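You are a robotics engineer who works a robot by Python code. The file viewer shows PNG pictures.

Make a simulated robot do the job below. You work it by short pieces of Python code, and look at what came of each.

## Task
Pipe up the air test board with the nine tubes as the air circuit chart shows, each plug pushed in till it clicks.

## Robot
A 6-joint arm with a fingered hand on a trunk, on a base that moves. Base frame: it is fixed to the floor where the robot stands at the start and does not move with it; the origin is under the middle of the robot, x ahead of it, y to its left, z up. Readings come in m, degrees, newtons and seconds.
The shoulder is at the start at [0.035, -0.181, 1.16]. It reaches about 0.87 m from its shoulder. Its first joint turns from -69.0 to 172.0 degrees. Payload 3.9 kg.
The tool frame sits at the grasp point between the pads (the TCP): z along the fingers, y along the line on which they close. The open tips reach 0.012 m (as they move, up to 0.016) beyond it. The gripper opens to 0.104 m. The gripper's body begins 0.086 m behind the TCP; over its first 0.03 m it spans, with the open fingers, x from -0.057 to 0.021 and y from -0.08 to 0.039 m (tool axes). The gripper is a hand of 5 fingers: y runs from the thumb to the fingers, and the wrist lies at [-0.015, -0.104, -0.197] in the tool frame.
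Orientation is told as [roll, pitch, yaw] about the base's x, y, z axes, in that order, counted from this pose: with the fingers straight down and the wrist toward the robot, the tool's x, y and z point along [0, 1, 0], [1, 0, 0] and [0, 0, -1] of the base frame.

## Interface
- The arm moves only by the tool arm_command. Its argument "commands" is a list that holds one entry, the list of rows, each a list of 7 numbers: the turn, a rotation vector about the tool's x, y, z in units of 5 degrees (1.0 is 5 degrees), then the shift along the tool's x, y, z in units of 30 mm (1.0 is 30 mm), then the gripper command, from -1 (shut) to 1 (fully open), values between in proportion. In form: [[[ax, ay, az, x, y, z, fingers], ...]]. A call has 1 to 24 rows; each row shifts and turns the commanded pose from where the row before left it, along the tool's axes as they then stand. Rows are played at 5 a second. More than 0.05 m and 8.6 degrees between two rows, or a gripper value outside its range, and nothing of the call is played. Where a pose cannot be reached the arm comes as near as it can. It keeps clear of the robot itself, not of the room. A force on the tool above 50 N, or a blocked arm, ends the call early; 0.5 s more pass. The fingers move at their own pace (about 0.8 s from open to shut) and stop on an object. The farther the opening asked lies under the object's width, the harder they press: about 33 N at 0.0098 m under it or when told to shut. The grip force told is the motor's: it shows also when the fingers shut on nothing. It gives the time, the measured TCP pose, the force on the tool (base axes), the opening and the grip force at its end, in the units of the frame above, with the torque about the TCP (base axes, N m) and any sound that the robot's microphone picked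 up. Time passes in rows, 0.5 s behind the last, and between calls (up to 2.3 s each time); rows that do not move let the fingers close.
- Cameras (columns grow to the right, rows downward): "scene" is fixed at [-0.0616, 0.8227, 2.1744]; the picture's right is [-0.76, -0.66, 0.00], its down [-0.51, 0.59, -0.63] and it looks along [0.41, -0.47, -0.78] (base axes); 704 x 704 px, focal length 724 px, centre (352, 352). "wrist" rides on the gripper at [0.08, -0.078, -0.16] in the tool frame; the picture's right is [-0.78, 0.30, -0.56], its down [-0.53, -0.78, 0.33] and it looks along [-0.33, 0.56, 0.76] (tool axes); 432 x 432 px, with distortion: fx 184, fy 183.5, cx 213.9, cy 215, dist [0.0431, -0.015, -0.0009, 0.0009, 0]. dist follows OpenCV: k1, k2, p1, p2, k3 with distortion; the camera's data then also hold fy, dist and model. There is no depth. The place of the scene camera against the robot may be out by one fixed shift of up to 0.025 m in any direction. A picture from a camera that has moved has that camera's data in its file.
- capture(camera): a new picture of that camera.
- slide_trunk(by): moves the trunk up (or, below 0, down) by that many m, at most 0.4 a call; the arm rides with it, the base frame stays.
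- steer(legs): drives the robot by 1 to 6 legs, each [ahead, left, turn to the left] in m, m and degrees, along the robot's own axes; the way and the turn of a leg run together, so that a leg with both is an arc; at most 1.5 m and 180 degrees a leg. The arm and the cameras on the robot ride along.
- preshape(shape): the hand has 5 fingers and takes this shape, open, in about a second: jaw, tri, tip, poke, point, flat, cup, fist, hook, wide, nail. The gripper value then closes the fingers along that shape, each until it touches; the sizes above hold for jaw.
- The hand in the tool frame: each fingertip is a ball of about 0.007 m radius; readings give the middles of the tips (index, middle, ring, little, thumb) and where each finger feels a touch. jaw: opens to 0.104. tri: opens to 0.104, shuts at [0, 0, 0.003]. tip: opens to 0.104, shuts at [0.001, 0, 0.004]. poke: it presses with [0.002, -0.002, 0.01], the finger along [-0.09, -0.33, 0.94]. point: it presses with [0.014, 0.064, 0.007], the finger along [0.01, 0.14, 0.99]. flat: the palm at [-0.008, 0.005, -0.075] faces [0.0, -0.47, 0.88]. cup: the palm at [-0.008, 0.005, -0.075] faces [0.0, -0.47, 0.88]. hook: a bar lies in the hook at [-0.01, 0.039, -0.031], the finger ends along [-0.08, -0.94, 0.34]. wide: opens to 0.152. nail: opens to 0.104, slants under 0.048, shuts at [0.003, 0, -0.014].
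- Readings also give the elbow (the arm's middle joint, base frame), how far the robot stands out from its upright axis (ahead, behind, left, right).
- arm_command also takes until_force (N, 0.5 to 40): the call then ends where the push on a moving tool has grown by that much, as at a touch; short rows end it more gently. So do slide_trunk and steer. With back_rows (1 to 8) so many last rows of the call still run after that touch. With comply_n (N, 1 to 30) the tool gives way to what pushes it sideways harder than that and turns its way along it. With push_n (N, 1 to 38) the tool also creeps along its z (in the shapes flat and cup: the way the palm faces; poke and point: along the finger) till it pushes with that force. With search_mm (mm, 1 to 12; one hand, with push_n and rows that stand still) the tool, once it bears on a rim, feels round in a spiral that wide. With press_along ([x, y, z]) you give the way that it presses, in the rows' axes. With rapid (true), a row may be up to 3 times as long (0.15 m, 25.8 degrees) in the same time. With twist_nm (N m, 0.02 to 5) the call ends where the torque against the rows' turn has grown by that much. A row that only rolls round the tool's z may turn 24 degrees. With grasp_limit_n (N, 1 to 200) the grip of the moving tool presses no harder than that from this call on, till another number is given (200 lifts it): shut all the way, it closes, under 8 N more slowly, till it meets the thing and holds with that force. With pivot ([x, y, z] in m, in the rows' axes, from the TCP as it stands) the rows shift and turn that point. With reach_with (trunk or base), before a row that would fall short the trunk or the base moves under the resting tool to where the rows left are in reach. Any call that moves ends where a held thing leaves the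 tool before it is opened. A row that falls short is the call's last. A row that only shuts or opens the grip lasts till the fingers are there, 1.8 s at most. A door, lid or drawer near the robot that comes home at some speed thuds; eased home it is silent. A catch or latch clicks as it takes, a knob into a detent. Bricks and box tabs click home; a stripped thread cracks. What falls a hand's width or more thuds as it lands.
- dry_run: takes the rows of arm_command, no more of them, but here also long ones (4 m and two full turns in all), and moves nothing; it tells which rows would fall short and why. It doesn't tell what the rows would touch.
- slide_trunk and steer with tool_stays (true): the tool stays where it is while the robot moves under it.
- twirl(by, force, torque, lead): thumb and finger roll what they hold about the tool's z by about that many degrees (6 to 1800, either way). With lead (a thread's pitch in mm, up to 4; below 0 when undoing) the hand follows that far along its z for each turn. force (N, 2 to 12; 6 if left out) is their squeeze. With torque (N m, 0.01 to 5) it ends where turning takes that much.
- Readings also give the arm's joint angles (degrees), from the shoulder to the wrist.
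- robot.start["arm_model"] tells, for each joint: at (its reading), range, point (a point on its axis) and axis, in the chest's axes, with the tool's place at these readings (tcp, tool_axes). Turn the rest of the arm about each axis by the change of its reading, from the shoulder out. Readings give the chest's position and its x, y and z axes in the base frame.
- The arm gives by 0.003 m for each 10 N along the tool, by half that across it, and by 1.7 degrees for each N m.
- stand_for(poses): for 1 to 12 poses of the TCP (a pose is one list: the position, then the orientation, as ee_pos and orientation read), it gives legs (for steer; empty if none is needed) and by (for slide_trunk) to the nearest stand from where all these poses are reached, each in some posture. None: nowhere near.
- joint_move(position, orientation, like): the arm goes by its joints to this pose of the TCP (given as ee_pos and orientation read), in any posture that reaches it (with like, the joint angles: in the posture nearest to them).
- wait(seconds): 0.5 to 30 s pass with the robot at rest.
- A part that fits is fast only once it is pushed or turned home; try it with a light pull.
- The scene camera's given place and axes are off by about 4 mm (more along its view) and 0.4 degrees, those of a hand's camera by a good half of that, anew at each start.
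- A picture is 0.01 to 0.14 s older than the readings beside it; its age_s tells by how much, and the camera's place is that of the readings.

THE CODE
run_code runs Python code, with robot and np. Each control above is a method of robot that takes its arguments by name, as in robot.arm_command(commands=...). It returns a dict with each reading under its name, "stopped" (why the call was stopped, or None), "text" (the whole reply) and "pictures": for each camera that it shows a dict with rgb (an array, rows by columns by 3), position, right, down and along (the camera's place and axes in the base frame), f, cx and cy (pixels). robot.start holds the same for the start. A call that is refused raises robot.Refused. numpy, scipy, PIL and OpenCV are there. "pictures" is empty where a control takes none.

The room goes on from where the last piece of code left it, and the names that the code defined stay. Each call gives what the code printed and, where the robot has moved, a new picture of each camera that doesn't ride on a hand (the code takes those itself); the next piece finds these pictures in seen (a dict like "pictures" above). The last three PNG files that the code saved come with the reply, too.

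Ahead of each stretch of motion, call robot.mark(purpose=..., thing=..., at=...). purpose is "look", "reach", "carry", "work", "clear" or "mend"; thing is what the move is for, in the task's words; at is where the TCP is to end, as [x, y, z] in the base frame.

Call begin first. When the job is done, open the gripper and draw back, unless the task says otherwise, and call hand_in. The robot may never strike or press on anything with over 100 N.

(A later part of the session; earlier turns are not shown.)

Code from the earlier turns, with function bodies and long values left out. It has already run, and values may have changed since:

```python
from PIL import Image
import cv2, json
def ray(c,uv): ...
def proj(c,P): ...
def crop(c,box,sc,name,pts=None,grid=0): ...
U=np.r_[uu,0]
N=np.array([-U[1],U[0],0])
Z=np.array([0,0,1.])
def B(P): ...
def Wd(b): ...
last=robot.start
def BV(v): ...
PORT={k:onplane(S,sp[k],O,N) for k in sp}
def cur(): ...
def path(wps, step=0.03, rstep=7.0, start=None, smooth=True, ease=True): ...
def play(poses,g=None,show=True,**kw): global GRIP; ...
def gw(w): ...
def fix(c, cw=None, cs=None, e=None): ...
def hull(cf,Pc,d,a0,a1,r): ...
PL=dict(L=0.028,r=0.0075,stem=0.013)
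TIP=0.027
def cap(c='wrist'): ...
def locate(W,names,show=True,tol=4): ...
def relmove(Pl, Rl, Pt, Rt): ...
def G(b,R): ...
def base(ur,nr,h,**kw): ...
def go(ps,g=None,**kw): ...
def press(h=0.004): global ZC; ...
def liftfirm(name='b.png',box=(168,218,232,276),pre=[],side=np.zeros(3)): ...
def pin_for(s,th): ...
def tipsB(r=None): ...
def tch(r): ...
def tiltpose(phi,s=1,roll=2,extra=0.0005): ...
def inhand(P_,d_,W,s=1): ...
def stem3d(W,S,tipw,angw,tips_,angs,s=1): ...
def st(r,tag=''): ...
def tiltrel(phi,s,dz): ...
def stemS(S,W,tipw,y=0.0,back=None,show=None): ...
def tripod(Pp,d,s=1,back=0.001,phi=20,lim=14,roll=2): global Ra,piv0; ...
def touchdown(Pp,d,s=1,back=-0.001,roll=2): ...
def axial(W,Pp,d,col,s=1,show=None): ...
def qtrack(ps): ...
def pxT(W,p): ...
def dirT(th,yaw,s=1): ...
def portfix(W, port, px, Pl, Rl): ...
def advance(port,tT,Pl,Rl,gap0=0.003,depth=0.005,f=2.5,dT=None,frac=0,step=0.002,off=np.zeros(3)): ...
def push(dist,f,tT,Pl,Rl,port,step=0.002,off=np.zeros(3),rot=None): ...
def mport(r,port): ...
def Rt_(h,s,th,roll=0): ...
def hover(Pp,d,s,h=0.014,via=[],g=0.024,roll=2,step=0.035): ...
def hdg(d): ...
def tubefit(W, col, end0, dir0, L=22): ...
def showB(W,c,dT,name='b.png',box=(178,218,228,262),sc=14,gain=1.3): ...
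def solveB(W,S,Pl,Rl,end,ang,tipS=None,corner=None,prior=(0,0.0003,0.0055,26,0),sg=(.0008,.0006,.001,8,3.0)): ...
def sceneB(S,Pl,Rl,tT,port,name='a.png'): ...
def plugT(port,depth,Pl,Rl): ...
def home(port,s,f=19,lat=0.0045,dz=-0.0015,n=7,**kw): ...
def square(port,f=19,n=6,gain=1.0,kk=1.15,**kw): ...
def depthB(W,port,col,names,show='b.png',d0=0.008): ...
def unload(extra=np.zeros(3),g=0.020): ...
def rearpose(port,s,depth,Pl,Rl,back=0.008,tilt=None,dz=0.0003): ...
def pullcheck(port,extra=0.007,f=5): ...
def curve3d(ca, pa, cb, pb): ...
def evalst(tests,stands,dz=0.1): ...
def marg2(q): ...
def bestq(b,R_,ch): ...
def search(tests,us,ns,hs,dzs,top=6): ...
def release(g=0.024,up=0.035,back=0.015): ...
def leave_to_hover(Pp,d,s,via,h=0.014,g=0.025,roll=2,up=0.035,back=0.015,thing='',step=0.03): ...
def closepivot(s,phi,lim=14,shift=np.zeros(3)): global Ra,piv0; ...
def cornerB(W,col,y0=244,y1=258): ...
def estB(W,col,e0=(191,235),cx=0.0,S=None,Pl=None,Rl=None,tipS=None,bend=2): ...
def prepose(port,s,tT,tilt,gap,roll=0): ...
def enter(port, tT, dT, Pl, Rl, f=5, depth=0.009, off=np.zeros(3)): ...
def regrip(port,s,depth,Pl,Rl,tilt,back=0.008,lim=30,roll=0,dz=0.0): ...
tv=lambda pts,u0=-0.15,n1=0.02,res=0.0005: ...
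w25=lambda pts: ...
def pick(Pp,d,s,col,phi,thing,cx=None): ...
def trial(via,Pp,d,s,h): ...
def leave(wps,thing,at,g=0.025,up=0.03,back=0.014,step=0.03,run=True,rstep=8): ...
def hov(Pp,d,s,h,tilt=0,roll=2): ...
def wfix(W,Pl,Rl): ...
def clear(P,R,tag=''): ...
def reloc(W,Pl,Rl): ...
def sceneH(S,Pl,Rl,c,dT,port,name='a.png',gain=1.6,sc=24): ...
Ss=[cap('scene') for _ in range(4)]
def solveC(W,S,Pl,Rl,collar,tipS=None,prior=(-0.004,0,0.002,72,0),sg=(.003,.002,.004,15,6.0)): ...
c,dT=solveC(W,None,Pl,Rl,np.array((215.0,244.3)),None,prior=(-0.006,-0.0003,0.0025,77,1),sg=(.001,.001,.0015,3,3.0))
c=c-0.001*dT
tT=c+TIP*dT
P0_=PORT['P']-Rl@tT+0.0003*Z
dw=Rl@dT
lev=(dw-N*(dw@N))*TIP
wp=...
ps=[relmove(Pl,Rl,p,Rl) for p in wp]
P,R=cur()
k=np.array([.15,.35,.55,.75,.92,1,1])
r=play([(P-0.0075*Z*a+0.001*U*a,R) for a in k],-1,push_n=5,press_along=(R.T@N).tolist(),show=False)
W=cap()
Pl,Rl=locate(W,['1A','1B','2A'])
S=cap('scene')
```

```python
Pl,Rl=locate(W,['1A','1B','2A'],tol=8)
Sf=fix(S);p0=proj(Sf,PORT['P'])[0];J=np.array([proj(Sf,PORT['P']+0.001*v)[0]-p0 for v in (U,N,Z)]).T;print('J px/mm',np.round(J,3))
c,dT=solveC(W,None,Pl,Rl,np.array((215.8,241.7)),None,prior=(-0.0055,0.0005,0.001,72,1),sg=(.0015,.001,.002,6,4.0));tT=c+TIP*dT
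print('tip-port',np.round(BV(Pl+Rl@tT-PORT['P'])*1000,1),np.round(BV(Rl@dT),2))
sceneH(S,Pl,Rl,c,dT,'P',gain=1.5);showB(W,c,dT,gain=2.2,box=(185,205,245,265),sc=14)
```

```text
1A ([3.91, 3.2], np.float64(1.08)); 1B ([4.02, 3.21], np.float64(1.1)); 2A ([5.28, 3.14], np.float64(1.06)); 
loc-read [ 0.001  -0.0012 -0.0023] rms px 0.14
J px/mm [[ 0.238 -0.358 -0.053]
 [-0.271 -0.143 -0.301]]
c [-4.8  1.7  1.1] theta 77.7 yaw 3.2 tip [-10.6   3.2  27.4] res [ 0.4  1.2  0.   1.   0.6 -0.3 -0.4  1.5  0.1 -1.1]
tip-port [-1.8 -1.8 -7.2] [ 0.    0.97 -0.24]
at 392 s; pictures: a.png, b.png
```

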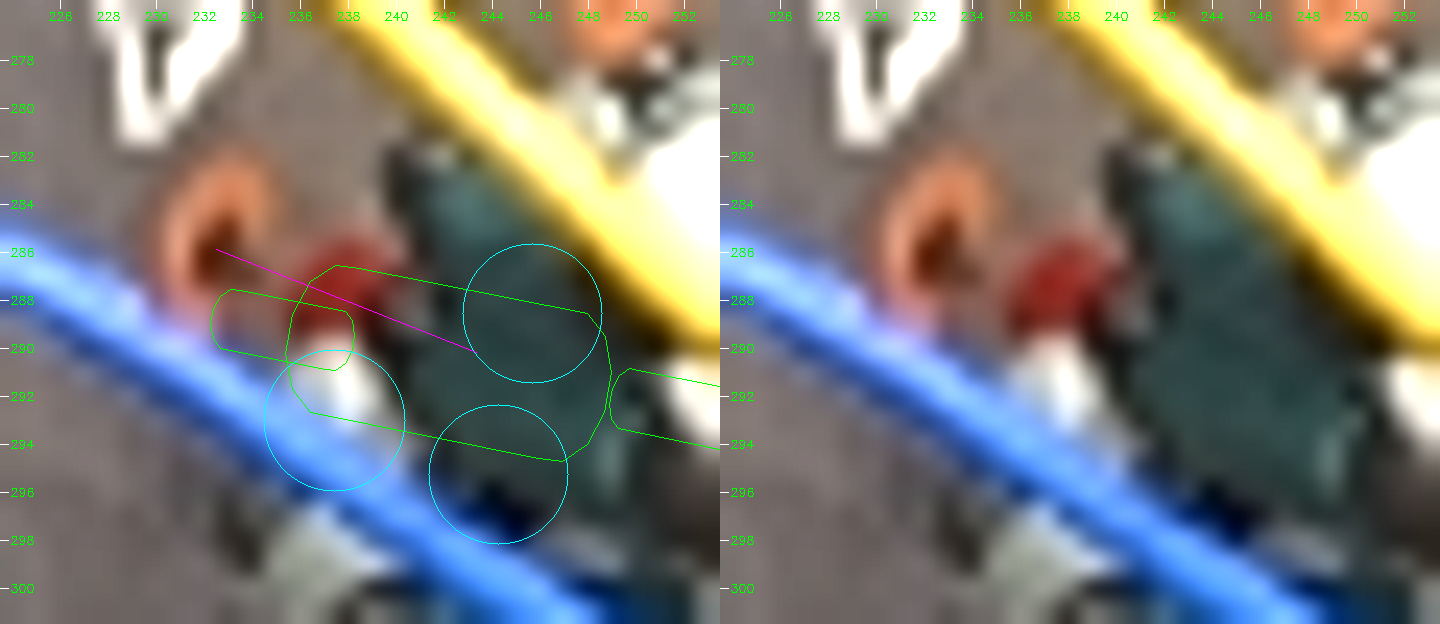

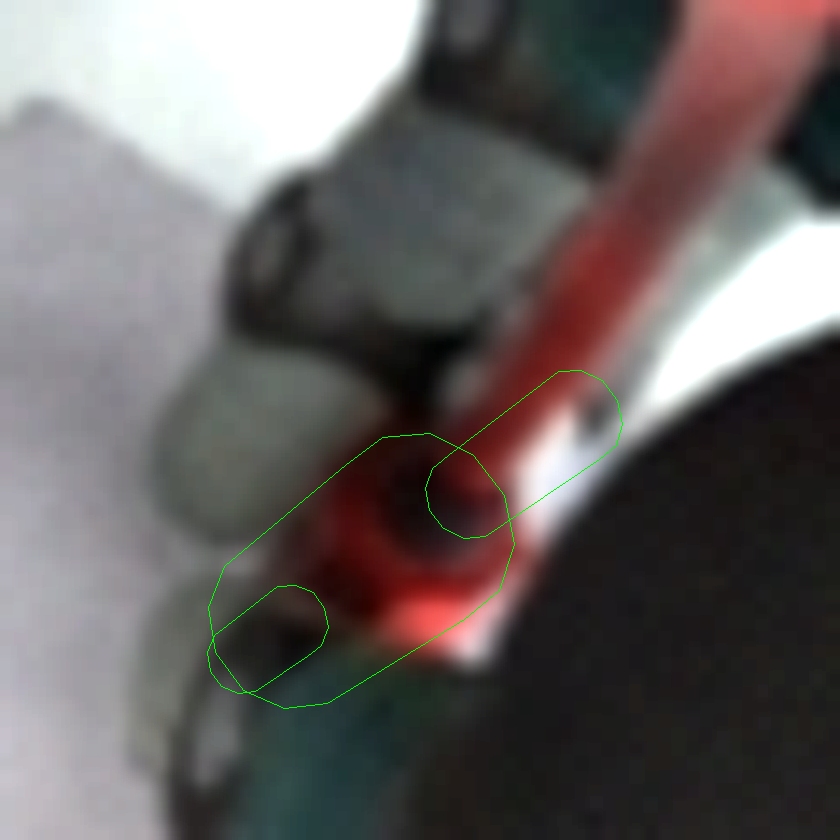

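```python
def diffS(S,Sref,box=(226,278,244,294),sc=36,name='a.png',port='P'):
    a=S['rgb'].astype(float);b=Sref.astype(float)
    reg=(slice(300,345),slice(165,215));g=a[reg].mean((0,1))/b[reg].mean((0,1));b=b*g
    cr=lambda x:cv2.resize(x[box[1]:box[3],box[0]:box[2]].astype(np.float32),None,fx=sc,fy=sc,interpolation=cv2.INTER_CUBIC)
    A,Bb=cr(a),cr(b);D=128+2.0*(A-Bb)
    out=np.clip(np.hstack([A*1.5,Bb*1.5,D]),0,255).astype(np.uint8)
    Sf=fix(S);T=lambda H:np.round(((H+.5-box[:2])*sc-.5)).astype(np.int32)
    for k in range(3):
        off=np.array([k*A.shape[1],0]);q=T(proj(Sf,np.array([PORT[port],PORT[port]-0.014*N])))+off
        cv2.line(out,tuple(map(int,q[0])),tuple(map(int,q[1])),(255,0,255),1)
    cv2.polylines(out,[T(hull(Sf,PORT[port]-TIP*N,N,PL['L']/2,TIP,0.003))+np.array([2*A.shape[1],0])],True,(0,255,0),1)
    Image.fromarray(out).save(name)
Sref=np.mean([s_['rgb'] for s_ in Ss[2:]],0)
Sm=dict(S);Sm['rgb']=((S['rgb'].astype(float)+seen['scene']['rgb'])/2).astype(np.uint8)
diffS(Sm,Sref)
```

```text
at 392 s; pictures: a.png
```

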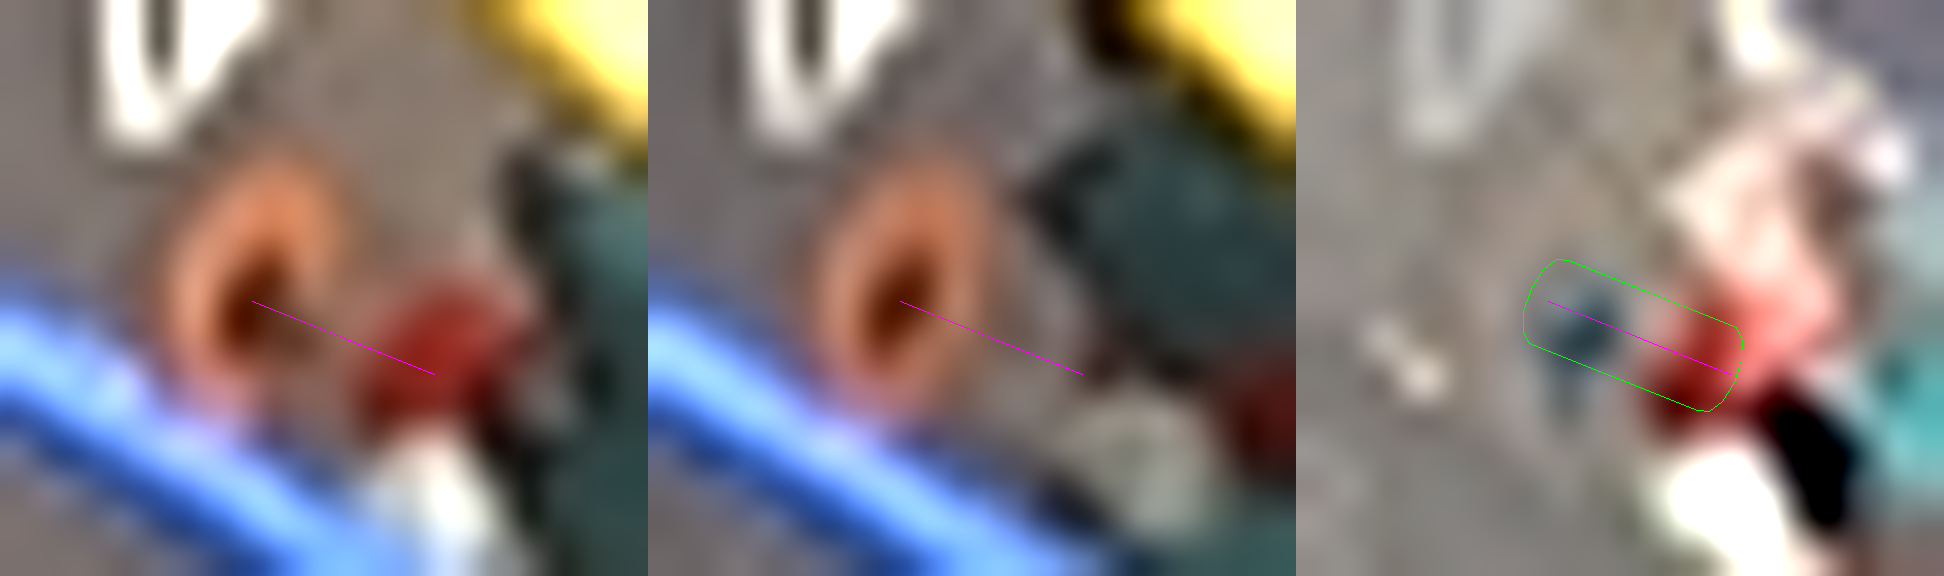

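```python
tT=Rl.T@(PORT['P']+0.0003*U-0.0055*Z-Pl);c0=np.array([-0.005,0.001,0.002]);dT=(tT-c0)/np.linalg.norm(tT-c0);c=tT-TIP*dT
print(np.round(tT*1000,1),np.round(dT,2),np.linalg.norm(tT-c0),np.round(BV(Rl@dT),2))
P,R=cur();Pq,Rq=prepose('P',-1,tT,71,0.004,24);print(np.round(BV(Rq@dT),2));Pq,Rq=relmove(Pl,Rl,Pq+0.0005*Z,Rq)
ps=[(P-0.003*N,R)]+path([(Pq,Rq)],step=0.008,rstep=5,ease=False,start=(P-0.003*N,R));print([t[2] for t in qtrack(ps)])
r=go(ps,-1,show=False);st(r)
W=cap();Pl,Rl=locate(W,['1A','1B','2A'],tol=8)
print('tip-port',np.round(BV(Pl+Rl@tT-PORT['P'])*1000,1))
showB(W,c,dT,gain=2.2,box=(185,205,245,265),sc=14)
S=cap('scene');diffS(S,Sref);sceneH(S,Pl,Rl,c,dT,'P','c.png',gain=1.5)
```

```text
[-12.4   0.7  28.5] [-0.27 -0.01  0.96] 0.027542015029660808 [ 0.05  0.98 -0.17]
[ 0.03  1.   -0.05]
[23, 23, 22, 21]
 z 0.9502 w 10.0 ff 11.0 F [ 0.6 -0.1  1.2]  
   tips [[7.6, 5.9, 1.8], [-10.3, 13.2, 4.2], [0.5, -9.7, 2.0]] touch [[-5.6, -4.1, -0.6], [2.3, -4.6, -0.2], [-1.4, 6.1, -0.2]]
1A ([3.59, 2.06], np.float64(1.06)); 1B ([3.55, 2.26], np.float64(1.07)); 2A ([5.01, 2.1], np.float64(1.06)); 
loc-read [-0.0001 -0.0013 -0.0025] rms px 0.12
tip-port [ 1.6 -2.  -1.7]
at 394 s; pictures: scene, b.png, a.png, c.png
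```

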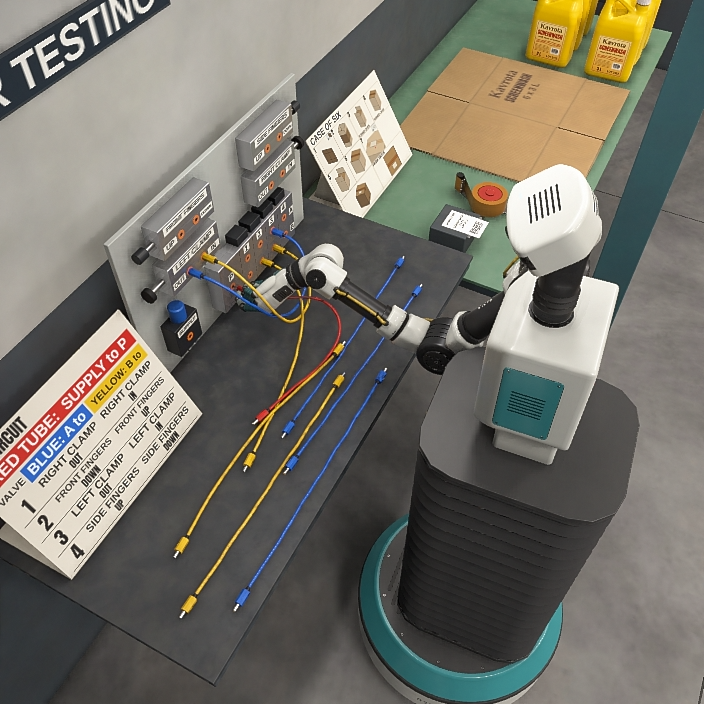

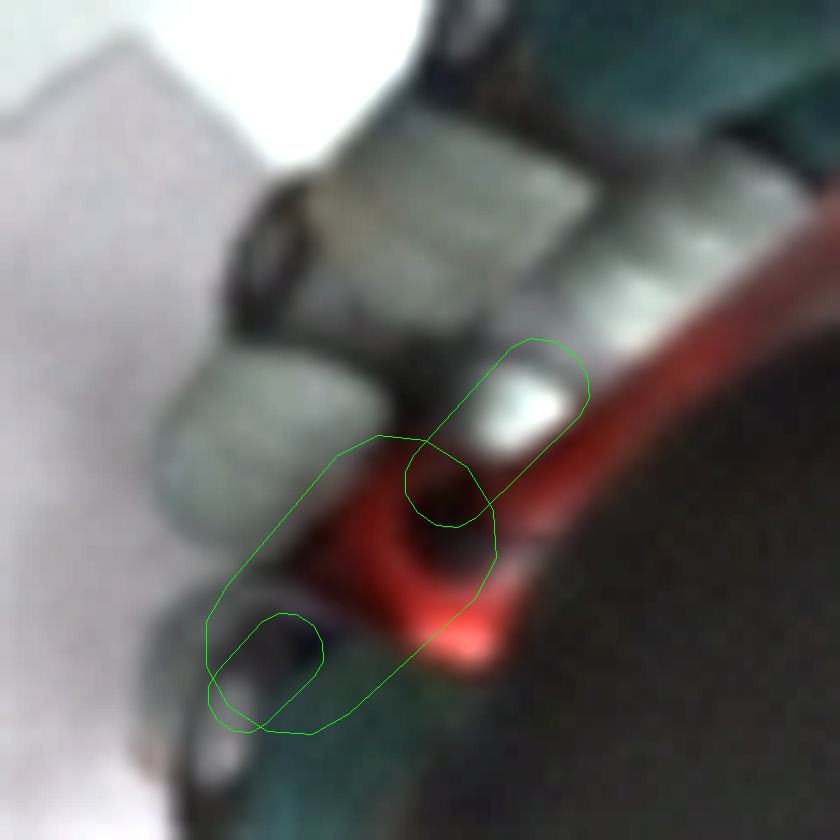

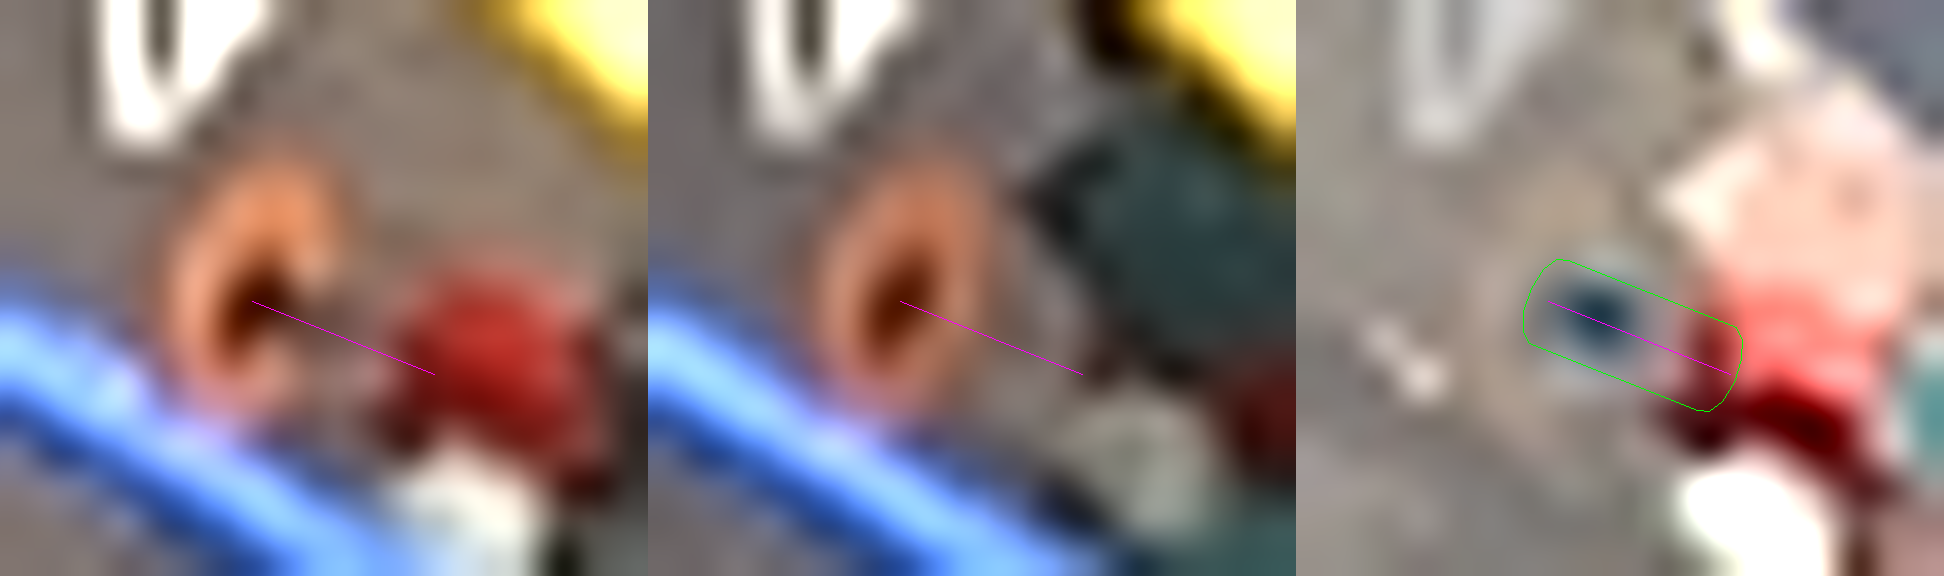

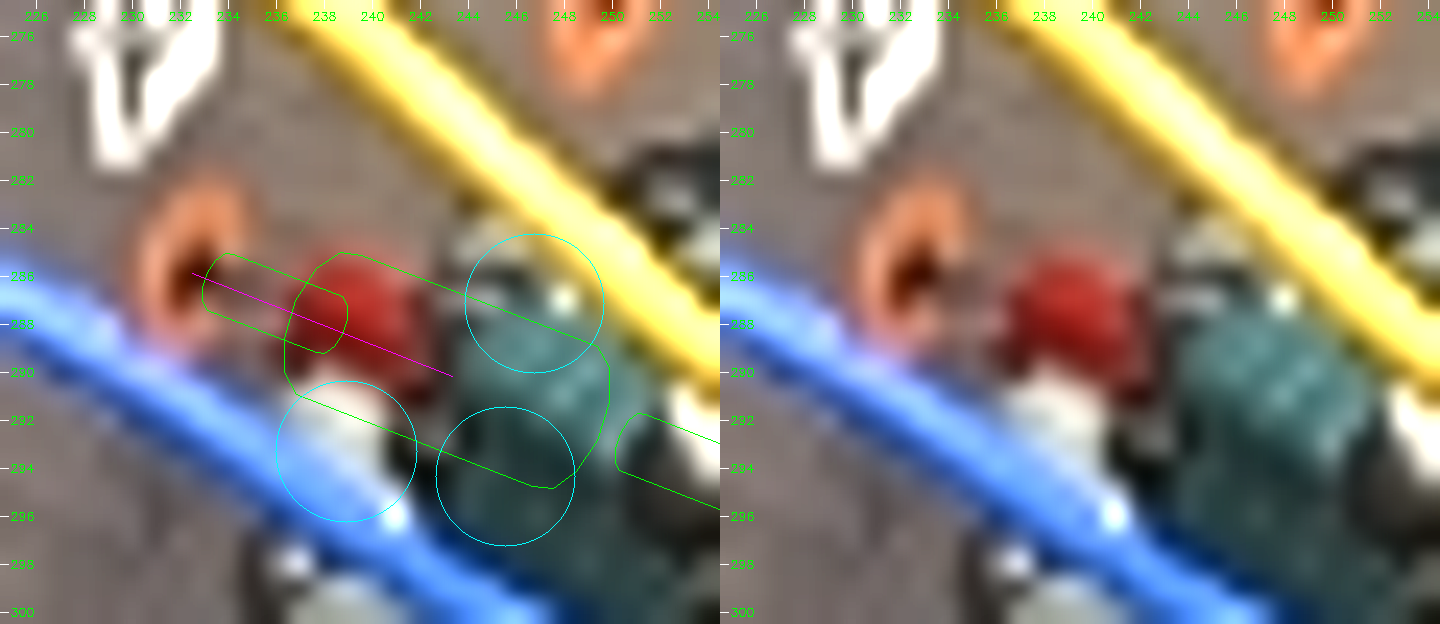

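```python
P,R=cur();P1=P-0.0012*U+0.0022*Z
ps=[(P1,R),(P1+0.001*N,R)]+[(P1+x*N-0.001*Z*min(1,i/3),R) for i,x in enumerate((0.0025,0.004,0.006,0.008,0.010,0.012))]
r=play(ps,-1,until_force=6,show=False);st(r,'enter');mport(r,'P')
W=cap();Pl,Rl=locate(W,['1A','1B','2A'],tol=8)
print('tip-port',np.round(BV(Pl+Rl@tT-PORT['P'])*1000,1))
showB(W,c,dT,gain=2.2,box=(185,205,245,265),sc=14)
S=cap('scene');diffS(S,Sref)
```

```text
enter z 0.9515 w 10.1 ff 10.9 F [ 0.5 -3.2  0.7] stopped in row 8: the force on the tool changed by 
   tips [[8.2, 6.5, 0.7], [-10.3, 13.2, 4.2], [0.5, -9.7, 2.0]] touch [[-5.3, -2.9, -0.6], [2.3, -4.5, -0.5], [-1.5, 6.3, 0.1]]
   tcp-port [ -0.  -27.4   0.4] M_port [0.02 0.01 0.03] o [-70.7, 24.1, 104.0] t 395.8 heard None
1A ([3.31, 0.98], np.float64(1.07)); 1B ([3.32, 1.14], np.float64(1.09)); 2A ([4.56, 0.81], np.float64(1.06)); 
loc-read [ 0.0008 -0.0006 -0.0026] rms px 0.07
tip-port [-0.9  3.  -0.5]
at 396 s; pictures: scene, b.png, a.png
```

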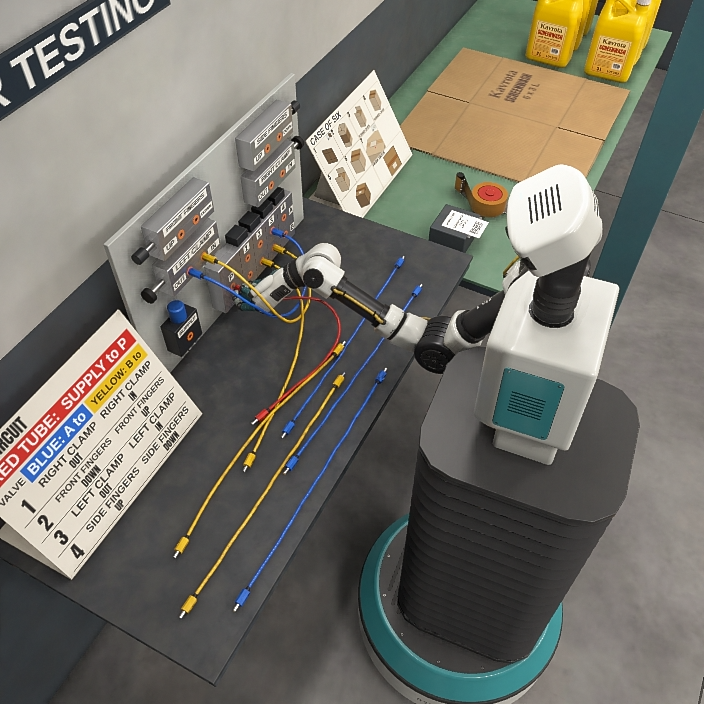

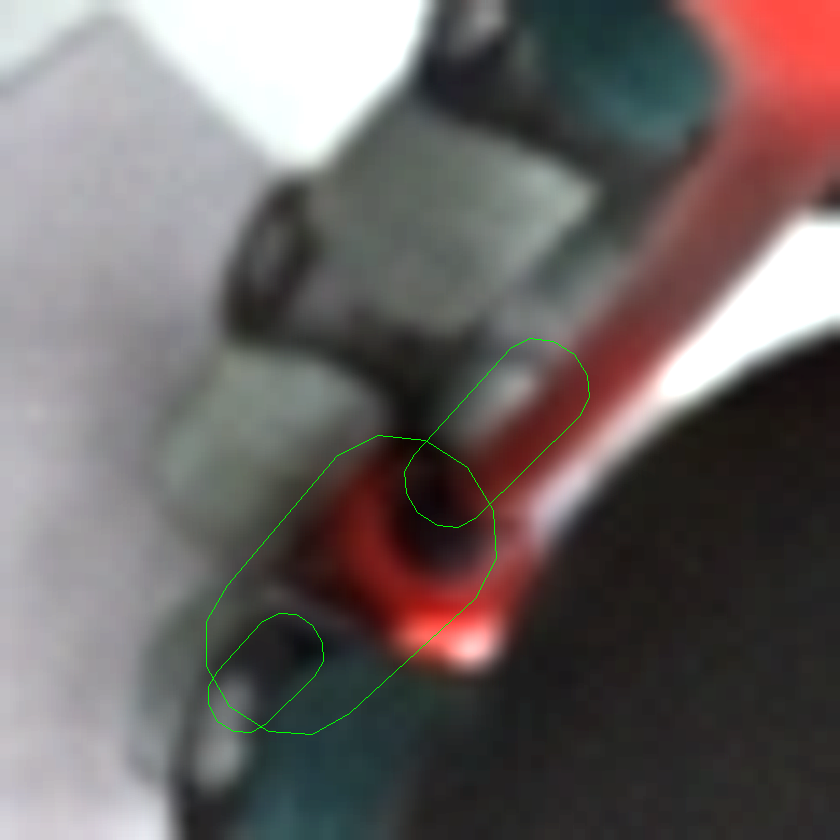

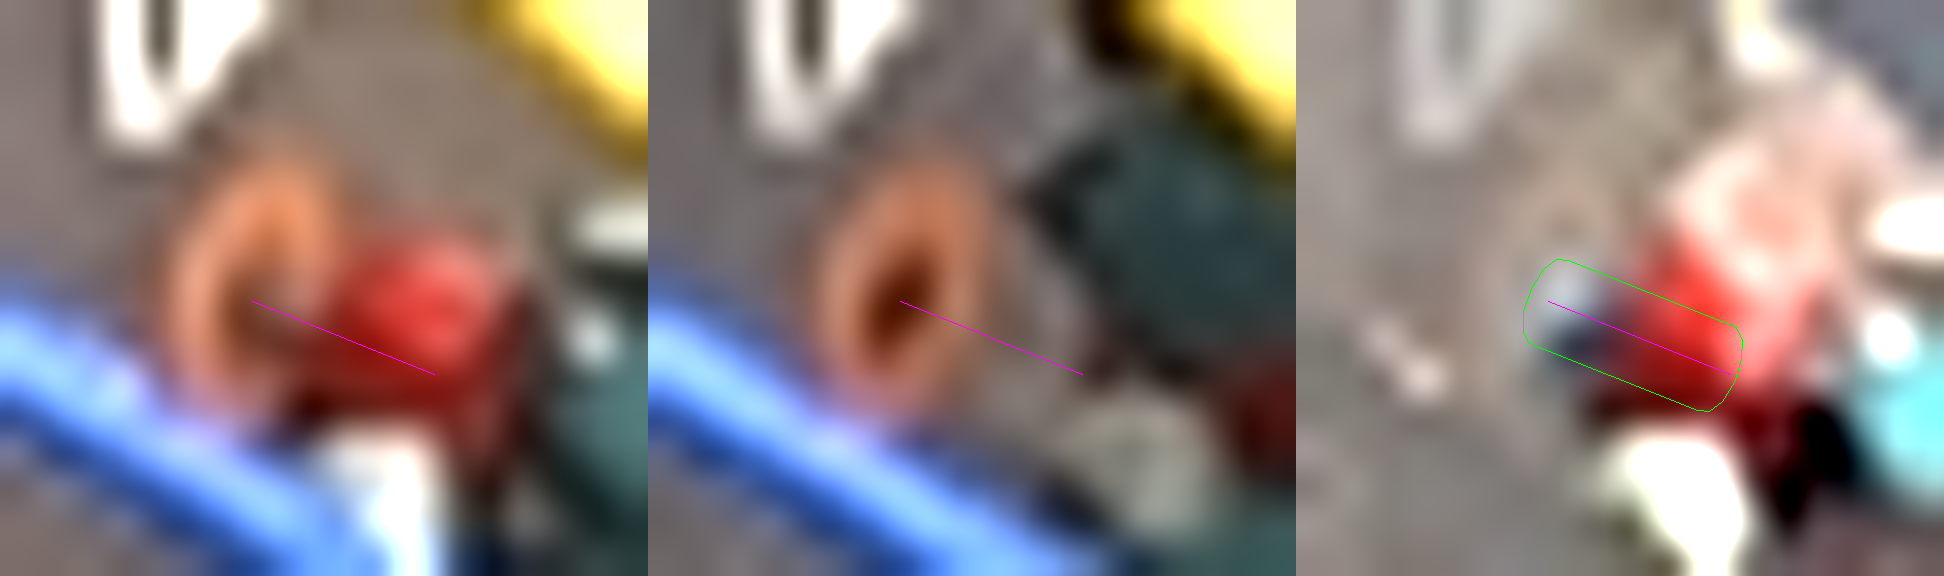

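```python
P,R=cur()
r=play([(P,R)]*3,-1,push_n=8,press_along=(R.T@N).tolist(),grasp_limit_n=16,show=False);st(r,'push1');mport(r,'P')
P,R=cur()
if not r.get('heard'):
    r=play([(P,R)]*6,-1,push_n=20,press_along=(R.T@N).tolist(),grasp_limit_n=28,show=False);st(r,'push2');mport(r,'P')
W=cap();Pl,Rl=locate(W,['1A','1B','2A'],tol=8)
print('tip-port',np.round(BV(Pl+Rl@tT-PORT['P'])*1000,1))
showB(W,*plugT('P',0.013,Pl,Rl),gain=2.2,box=(185,205,245,265),sc=14)
S=cap('scene');sceneH(S,Pl,Rl,*plugT('P',0.013,Pl,Rl),'P',gain=1.5)
```

```text
push1 z 0.9526 w 8.6 ff 16.6 F [ 0.  -7.1 -0.2]  
   tips [[6.9, 4.4, 1.9], [-10.3, 13.2, 4.2], [1.2, -8.0, 2.2]] touch [[-3.5, -2.2, -1.4], [2.1, -3.9, 0.0], [-2.7, 3.6, -0.4]]
   tcp-port [  0.2 -25.7   1.5] M_port [ 0.05 -0.01  0.07] o [-70.6, 24.0, 104.1] t 396.5 heard None
push2 z 0.9423 w 2.8 ff 28.1 F [ -5.3 -13.8 -12.4]  
   tips [[9.1, 8.0, 2.3], [-9.2, 4.1, 1.5], [1.2, 5.1, -1.7]] touch [None, [-1.9, -2.6, -0.6], [-7.5, -13.6, -22.8]]
   tcp-port [ -2.2 -16.8  -8.8] M_port [ 0.24 -0.08  0.1 ] o [-69.8, 24.1, 104.8] t 398.2 heard None
1A ([2.49, 4.08], np.float64(1.09)); 1B ([2.24, 3.87], np.float64(1.1)); 2A None; 
loc-read [ 0.0002 -0.0009 -0.0033] rms px 0.19
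tip-port [ -3.9  13.3 -10.8]
at 398 s; pictures: scene, b.png, a.png
```

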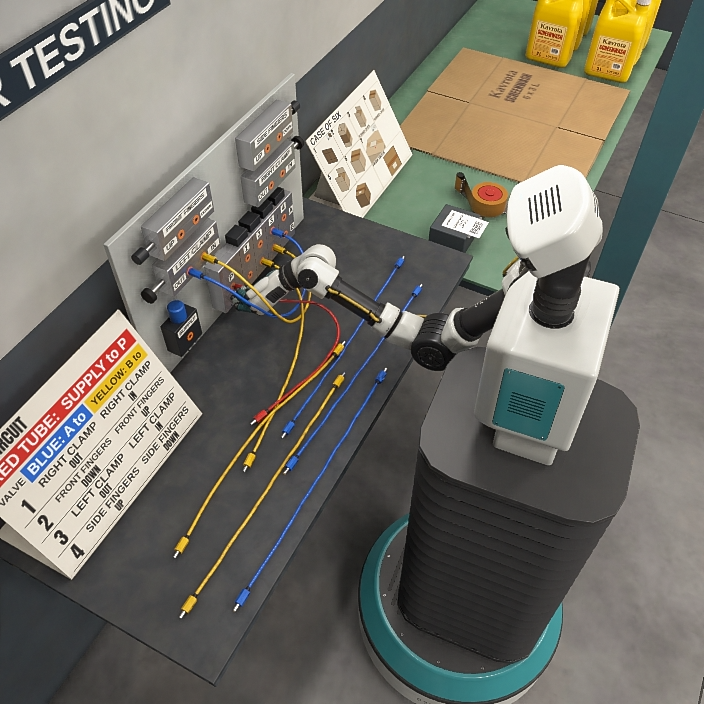

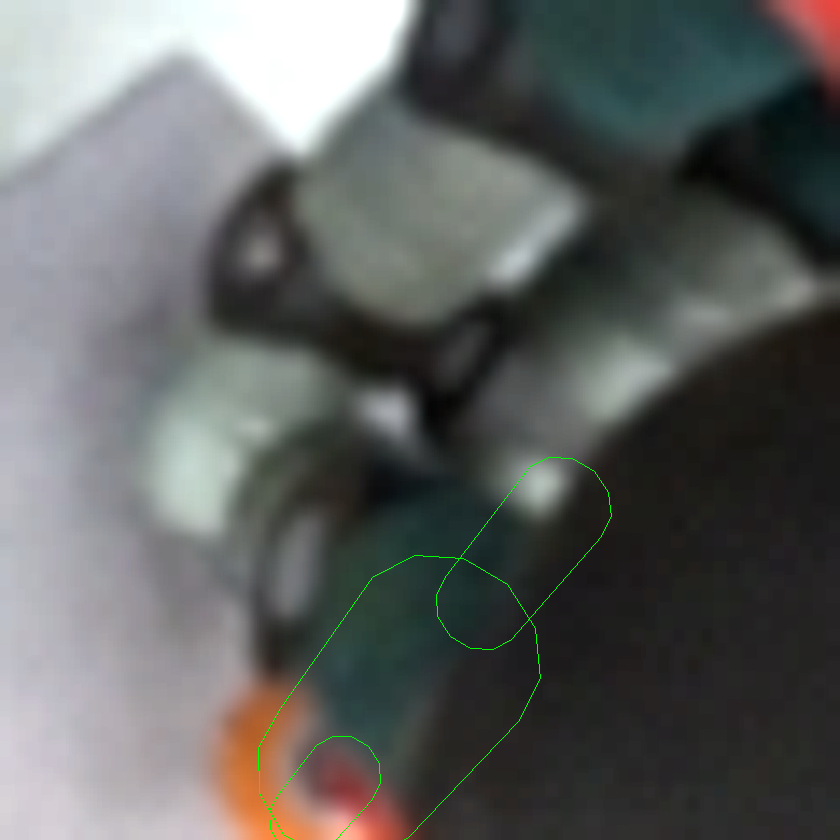

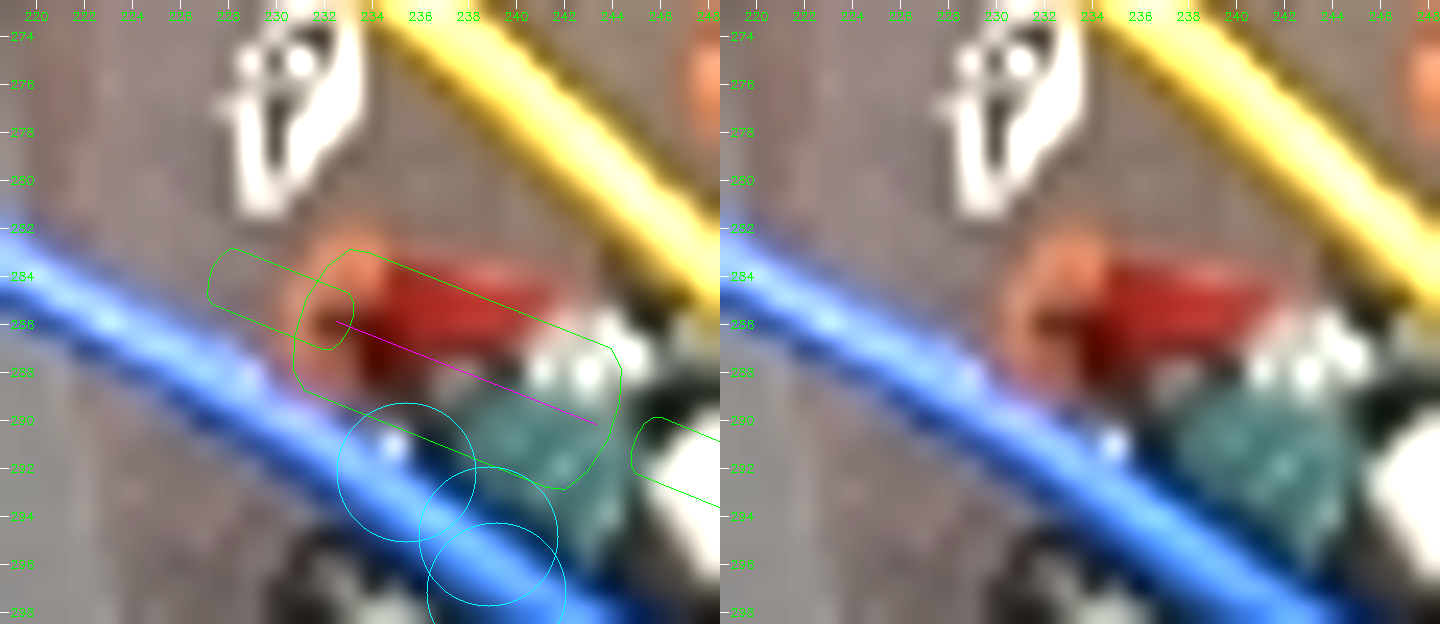

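```python
r=last;P,R=cur();F=BV(np.array(r['wrist_force']));v=U*F[0]*0.0008+N*F[1]*0.00052+Z*F[2]*0.0005;print(np.round(BV(v)*1000,1))
g=gw(0.026)
r=play([(P+0.5*v,R),(P+0.8*v-0.002*N,R),(P+v-0.003*N-0.004*R[:,1],R)],[g,g,g],show=False);st(r,'open');mport(r,'P')
W=cap();Pl,Rl=locate(W,['1A','1B','2A'],tol=8)
showB(W,*plugT('P',0.006,Pl,Rl),gain=2.2,box=(185,205,245,275),sc=12)
S=cap('scene');sceneH(S,Pl,Rl,*plugT('P',0.006,Pl,Rl),'P',gain=1.5)
```

```text
[-4.3 -7.2 -6.2]
open z 0.9474 w 30.2 ff 0.1 F [-0.2  0.1  0.7]  
   tips [[9.6, 20.0, 4.6], [-8.9, 19.8, 3.6], [-0.7, -31.6, 3.6]] touch [None, None, None]
   tcp-port [ -0.2 -20.9  -3.7] M_port [ 0.03 -0.03 -0.01] o [-70.9, 24.1, 103.7] t 399.3 heard None
1A ([3.57, 4.13], np.float64(1.09)); 1B ([3.27, 3.89], np.float64(1.09)); 2A ([4.51, 5.04], np.float64(1.09)); 
loc-read [ 0.0011 -0.0006 -0.0032] rms px 0.09
at 400 s; pictures: scene, b.png, a.png
```

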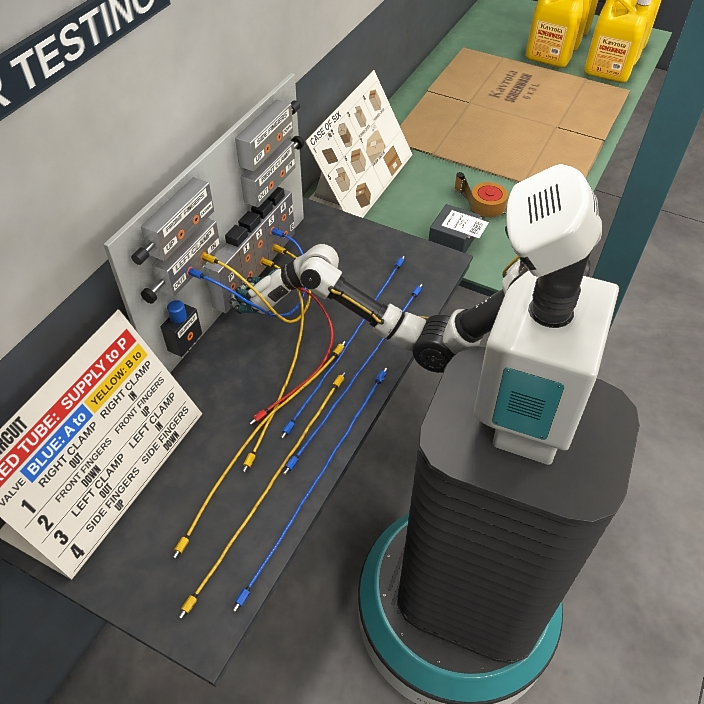

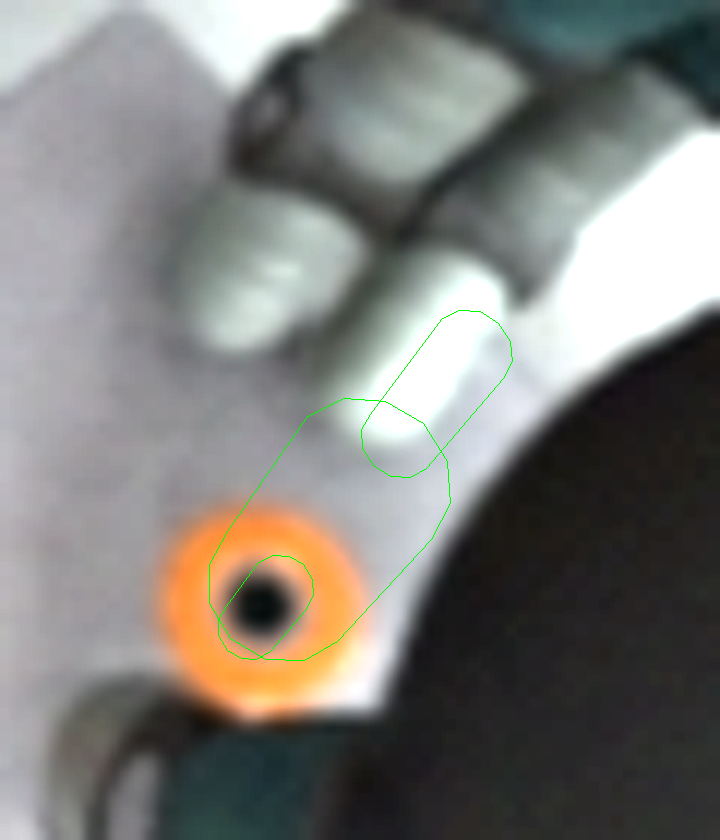

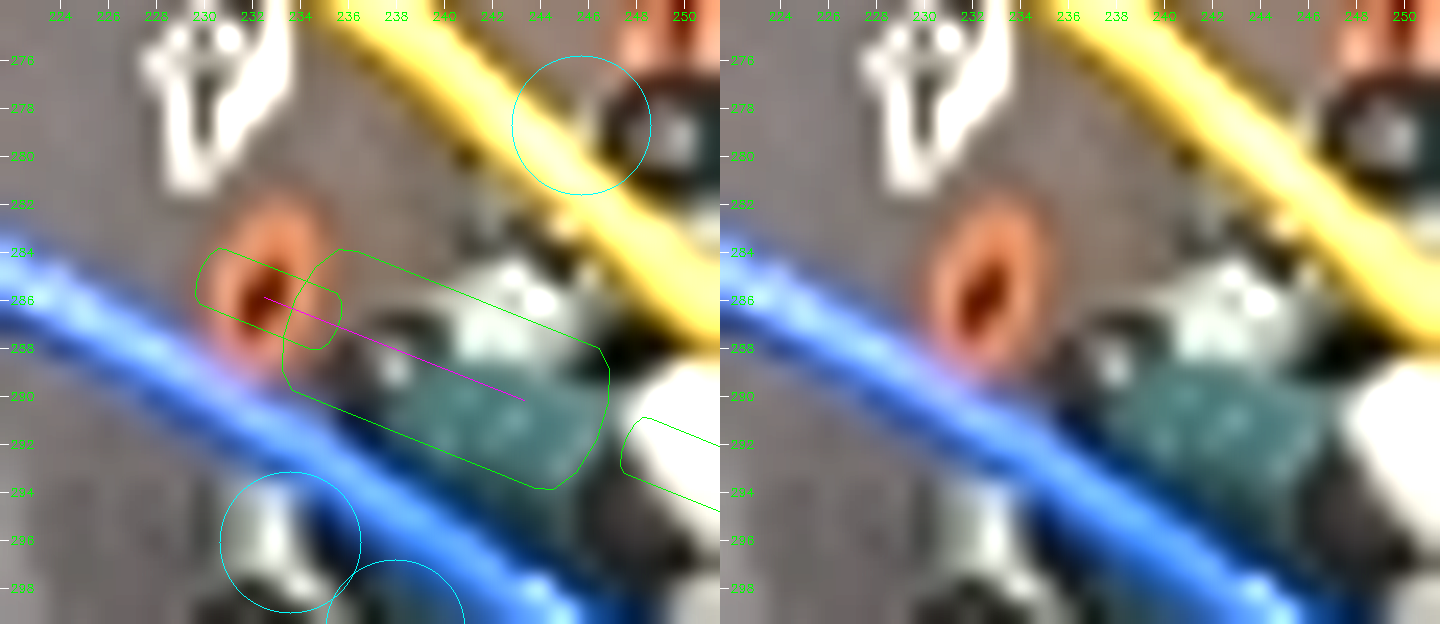

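```python
Image.fromarray(W['rgb']).resize((864,864),Image.BICUBIC).save('c.png')
crop(fix(S),(220,230,360,370),7,'a.png',grid=10);print(last.get('heard'))
```

```text
None
at 400 s; pictures: c.png, a.png
```

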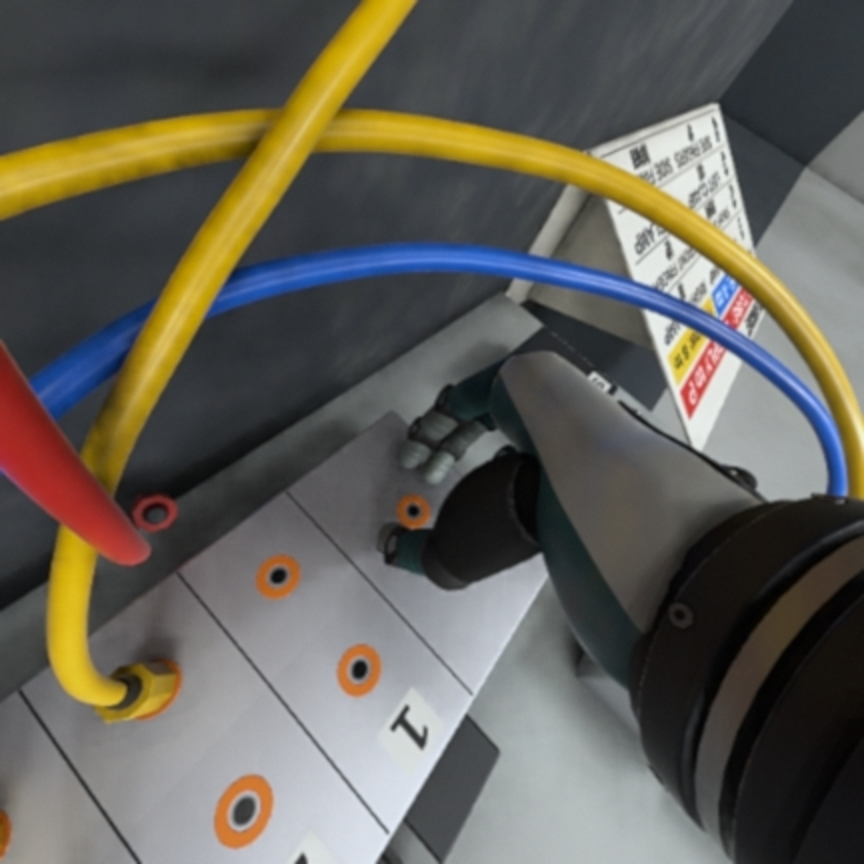

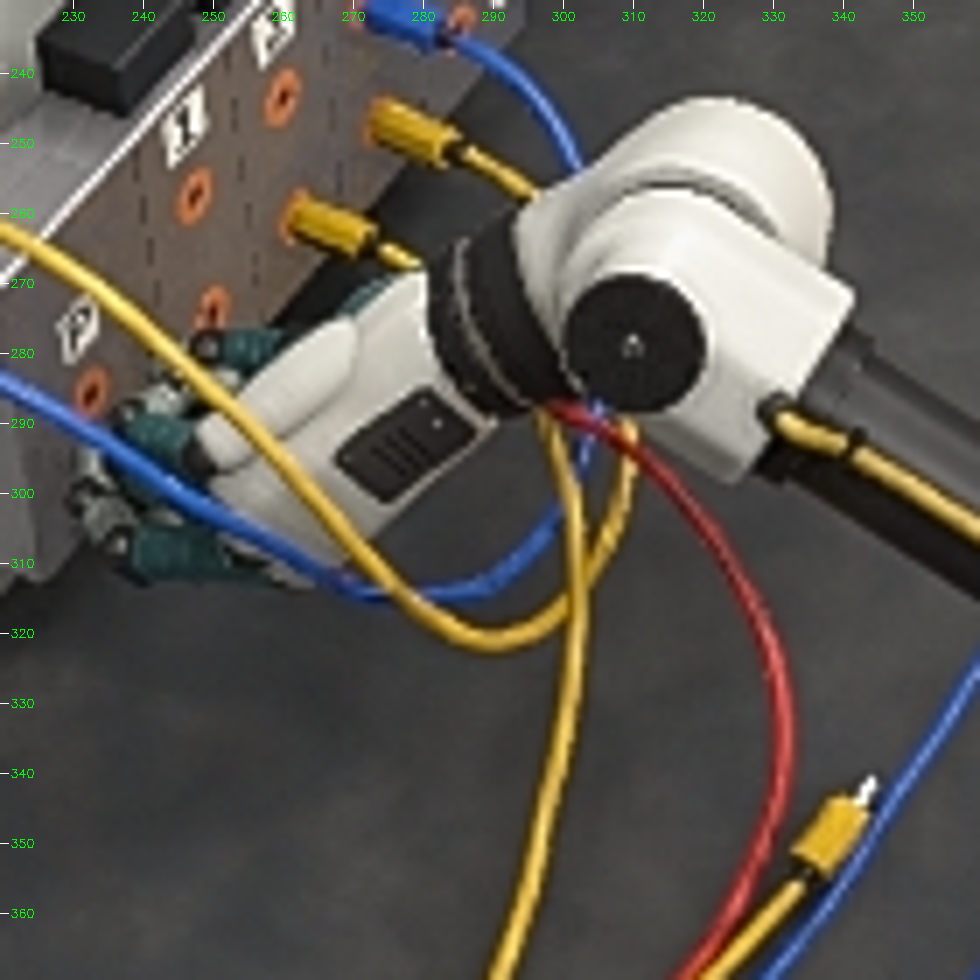

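```python
a=crop(W,(40,230,110,300),13,None,grid=5);Image.fromarray(np.clip(a*1.8,0,255).astype(np.uint8)).save('b.png')
Wf=wfix(W,Pl,Rl);o,dr=ray(Wf,(77,256));print(np.round(B(o),3),[np.round(B(o+dr*t),3).tolist() for t in (0.12,0.16,0.2,0.24)])
o,dr=ray(Wf,(69,276));print([np.round(B(o+dr*t),3).tolist() for t in (0.08,0.12,0.16,0.2,0.24)])
```

```text
[ 0.01  -0.196  0.959] [[0.016, -0.087, 0.908], [0.017, -0.051, 0.891], [0.019, -0.015, 0.875], [0.021, 0.021, 0.858]]
[[0.019, -0.122, 0.929], [0.023, -0.085, 0.914], [0.028, -0.049, 0.899], [0.032, -0.012, 0.884], [0.036, 0.025, 0.869]]
at 400 s; pictures: b.png
```

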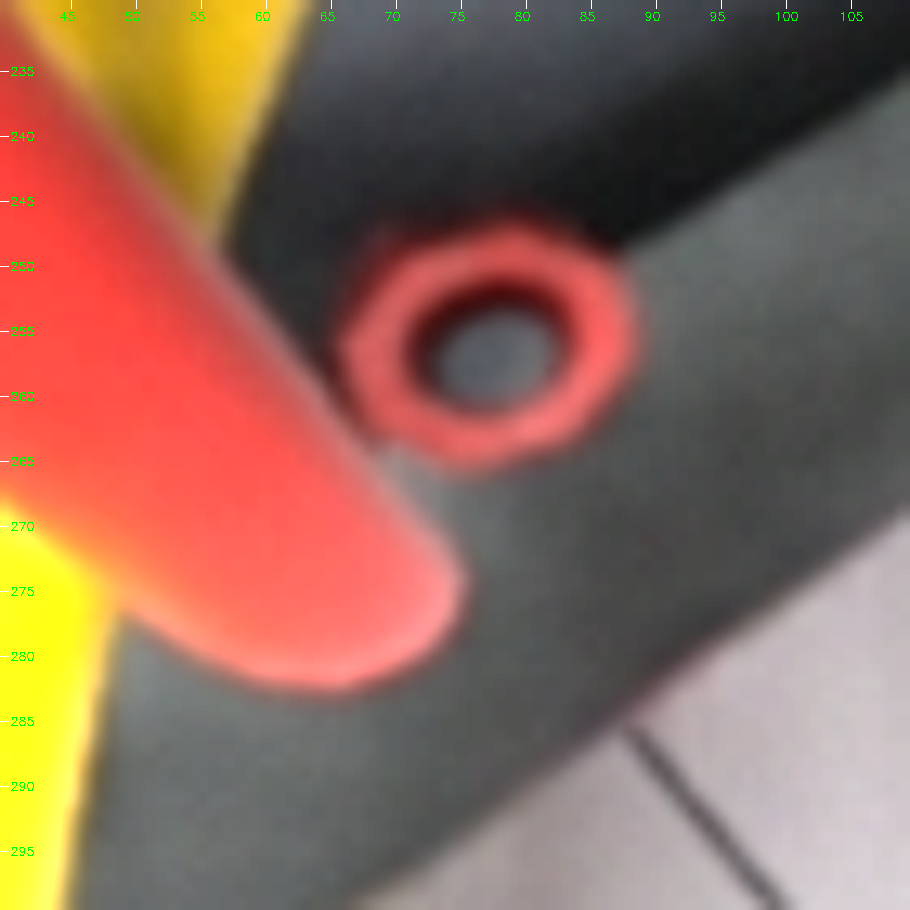

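```python
robot.mark(purpose='mend',thing="red tube's plug that came out of P",at=Wd([-.02,-.085,1.03]).tolist())
P,R=cur()
ps=path([(P-0.015*N+0.012*Z,Rt_(90,-1,60,18)),G((-.03,-.085,1.03),Rt_(85,-1,31,3))],step=0.025,rstep=8);print([t[2] for t in qtrack(ps)])
r=go(ps,gw(0.025))
W=cap();S=cap('scene');Pl,Rl=locate(W,['1A','1B','2A','FF_UP','FF_DOWN'],tol=8)
Image.fromarray(W['rgb']).resize((864,864),Image.BICUBIC).save('c.png')
crop(fix(S),(230,240,350,360),8,'a.png',grid=10);
```

```text
[21, 22, 23, 25, 23, 18, 15]
t 401.9 B [-0.0307 -0.0862  1.0353] o [-31.3, 3.1, 99.1] F(u,n,z) [-0.5 -0.2  0.5] w 0.026 ff 0.0 q [ 43   9  94  39 -99 -76] | stop: None {"joints allow a turn about the tool's z of": [90.0, -30.0]}
1A ([0.64, 0.41], np.float64(1.24)); 1B ([0.59, 0.45], np.float64(1.28)); 2A ([0.65, 0.17], np.float64(1.21)); FF_UP ([0.08, 0.86], np.float64(1.07)); FF_DOWN ([0.23, 0.72], np.float64(1.05)); 
loc-read [ 0.0001 -0.0014 -0.0002] rms px 0.08
at 402 s; pictures: scene, c.png, a.png
```

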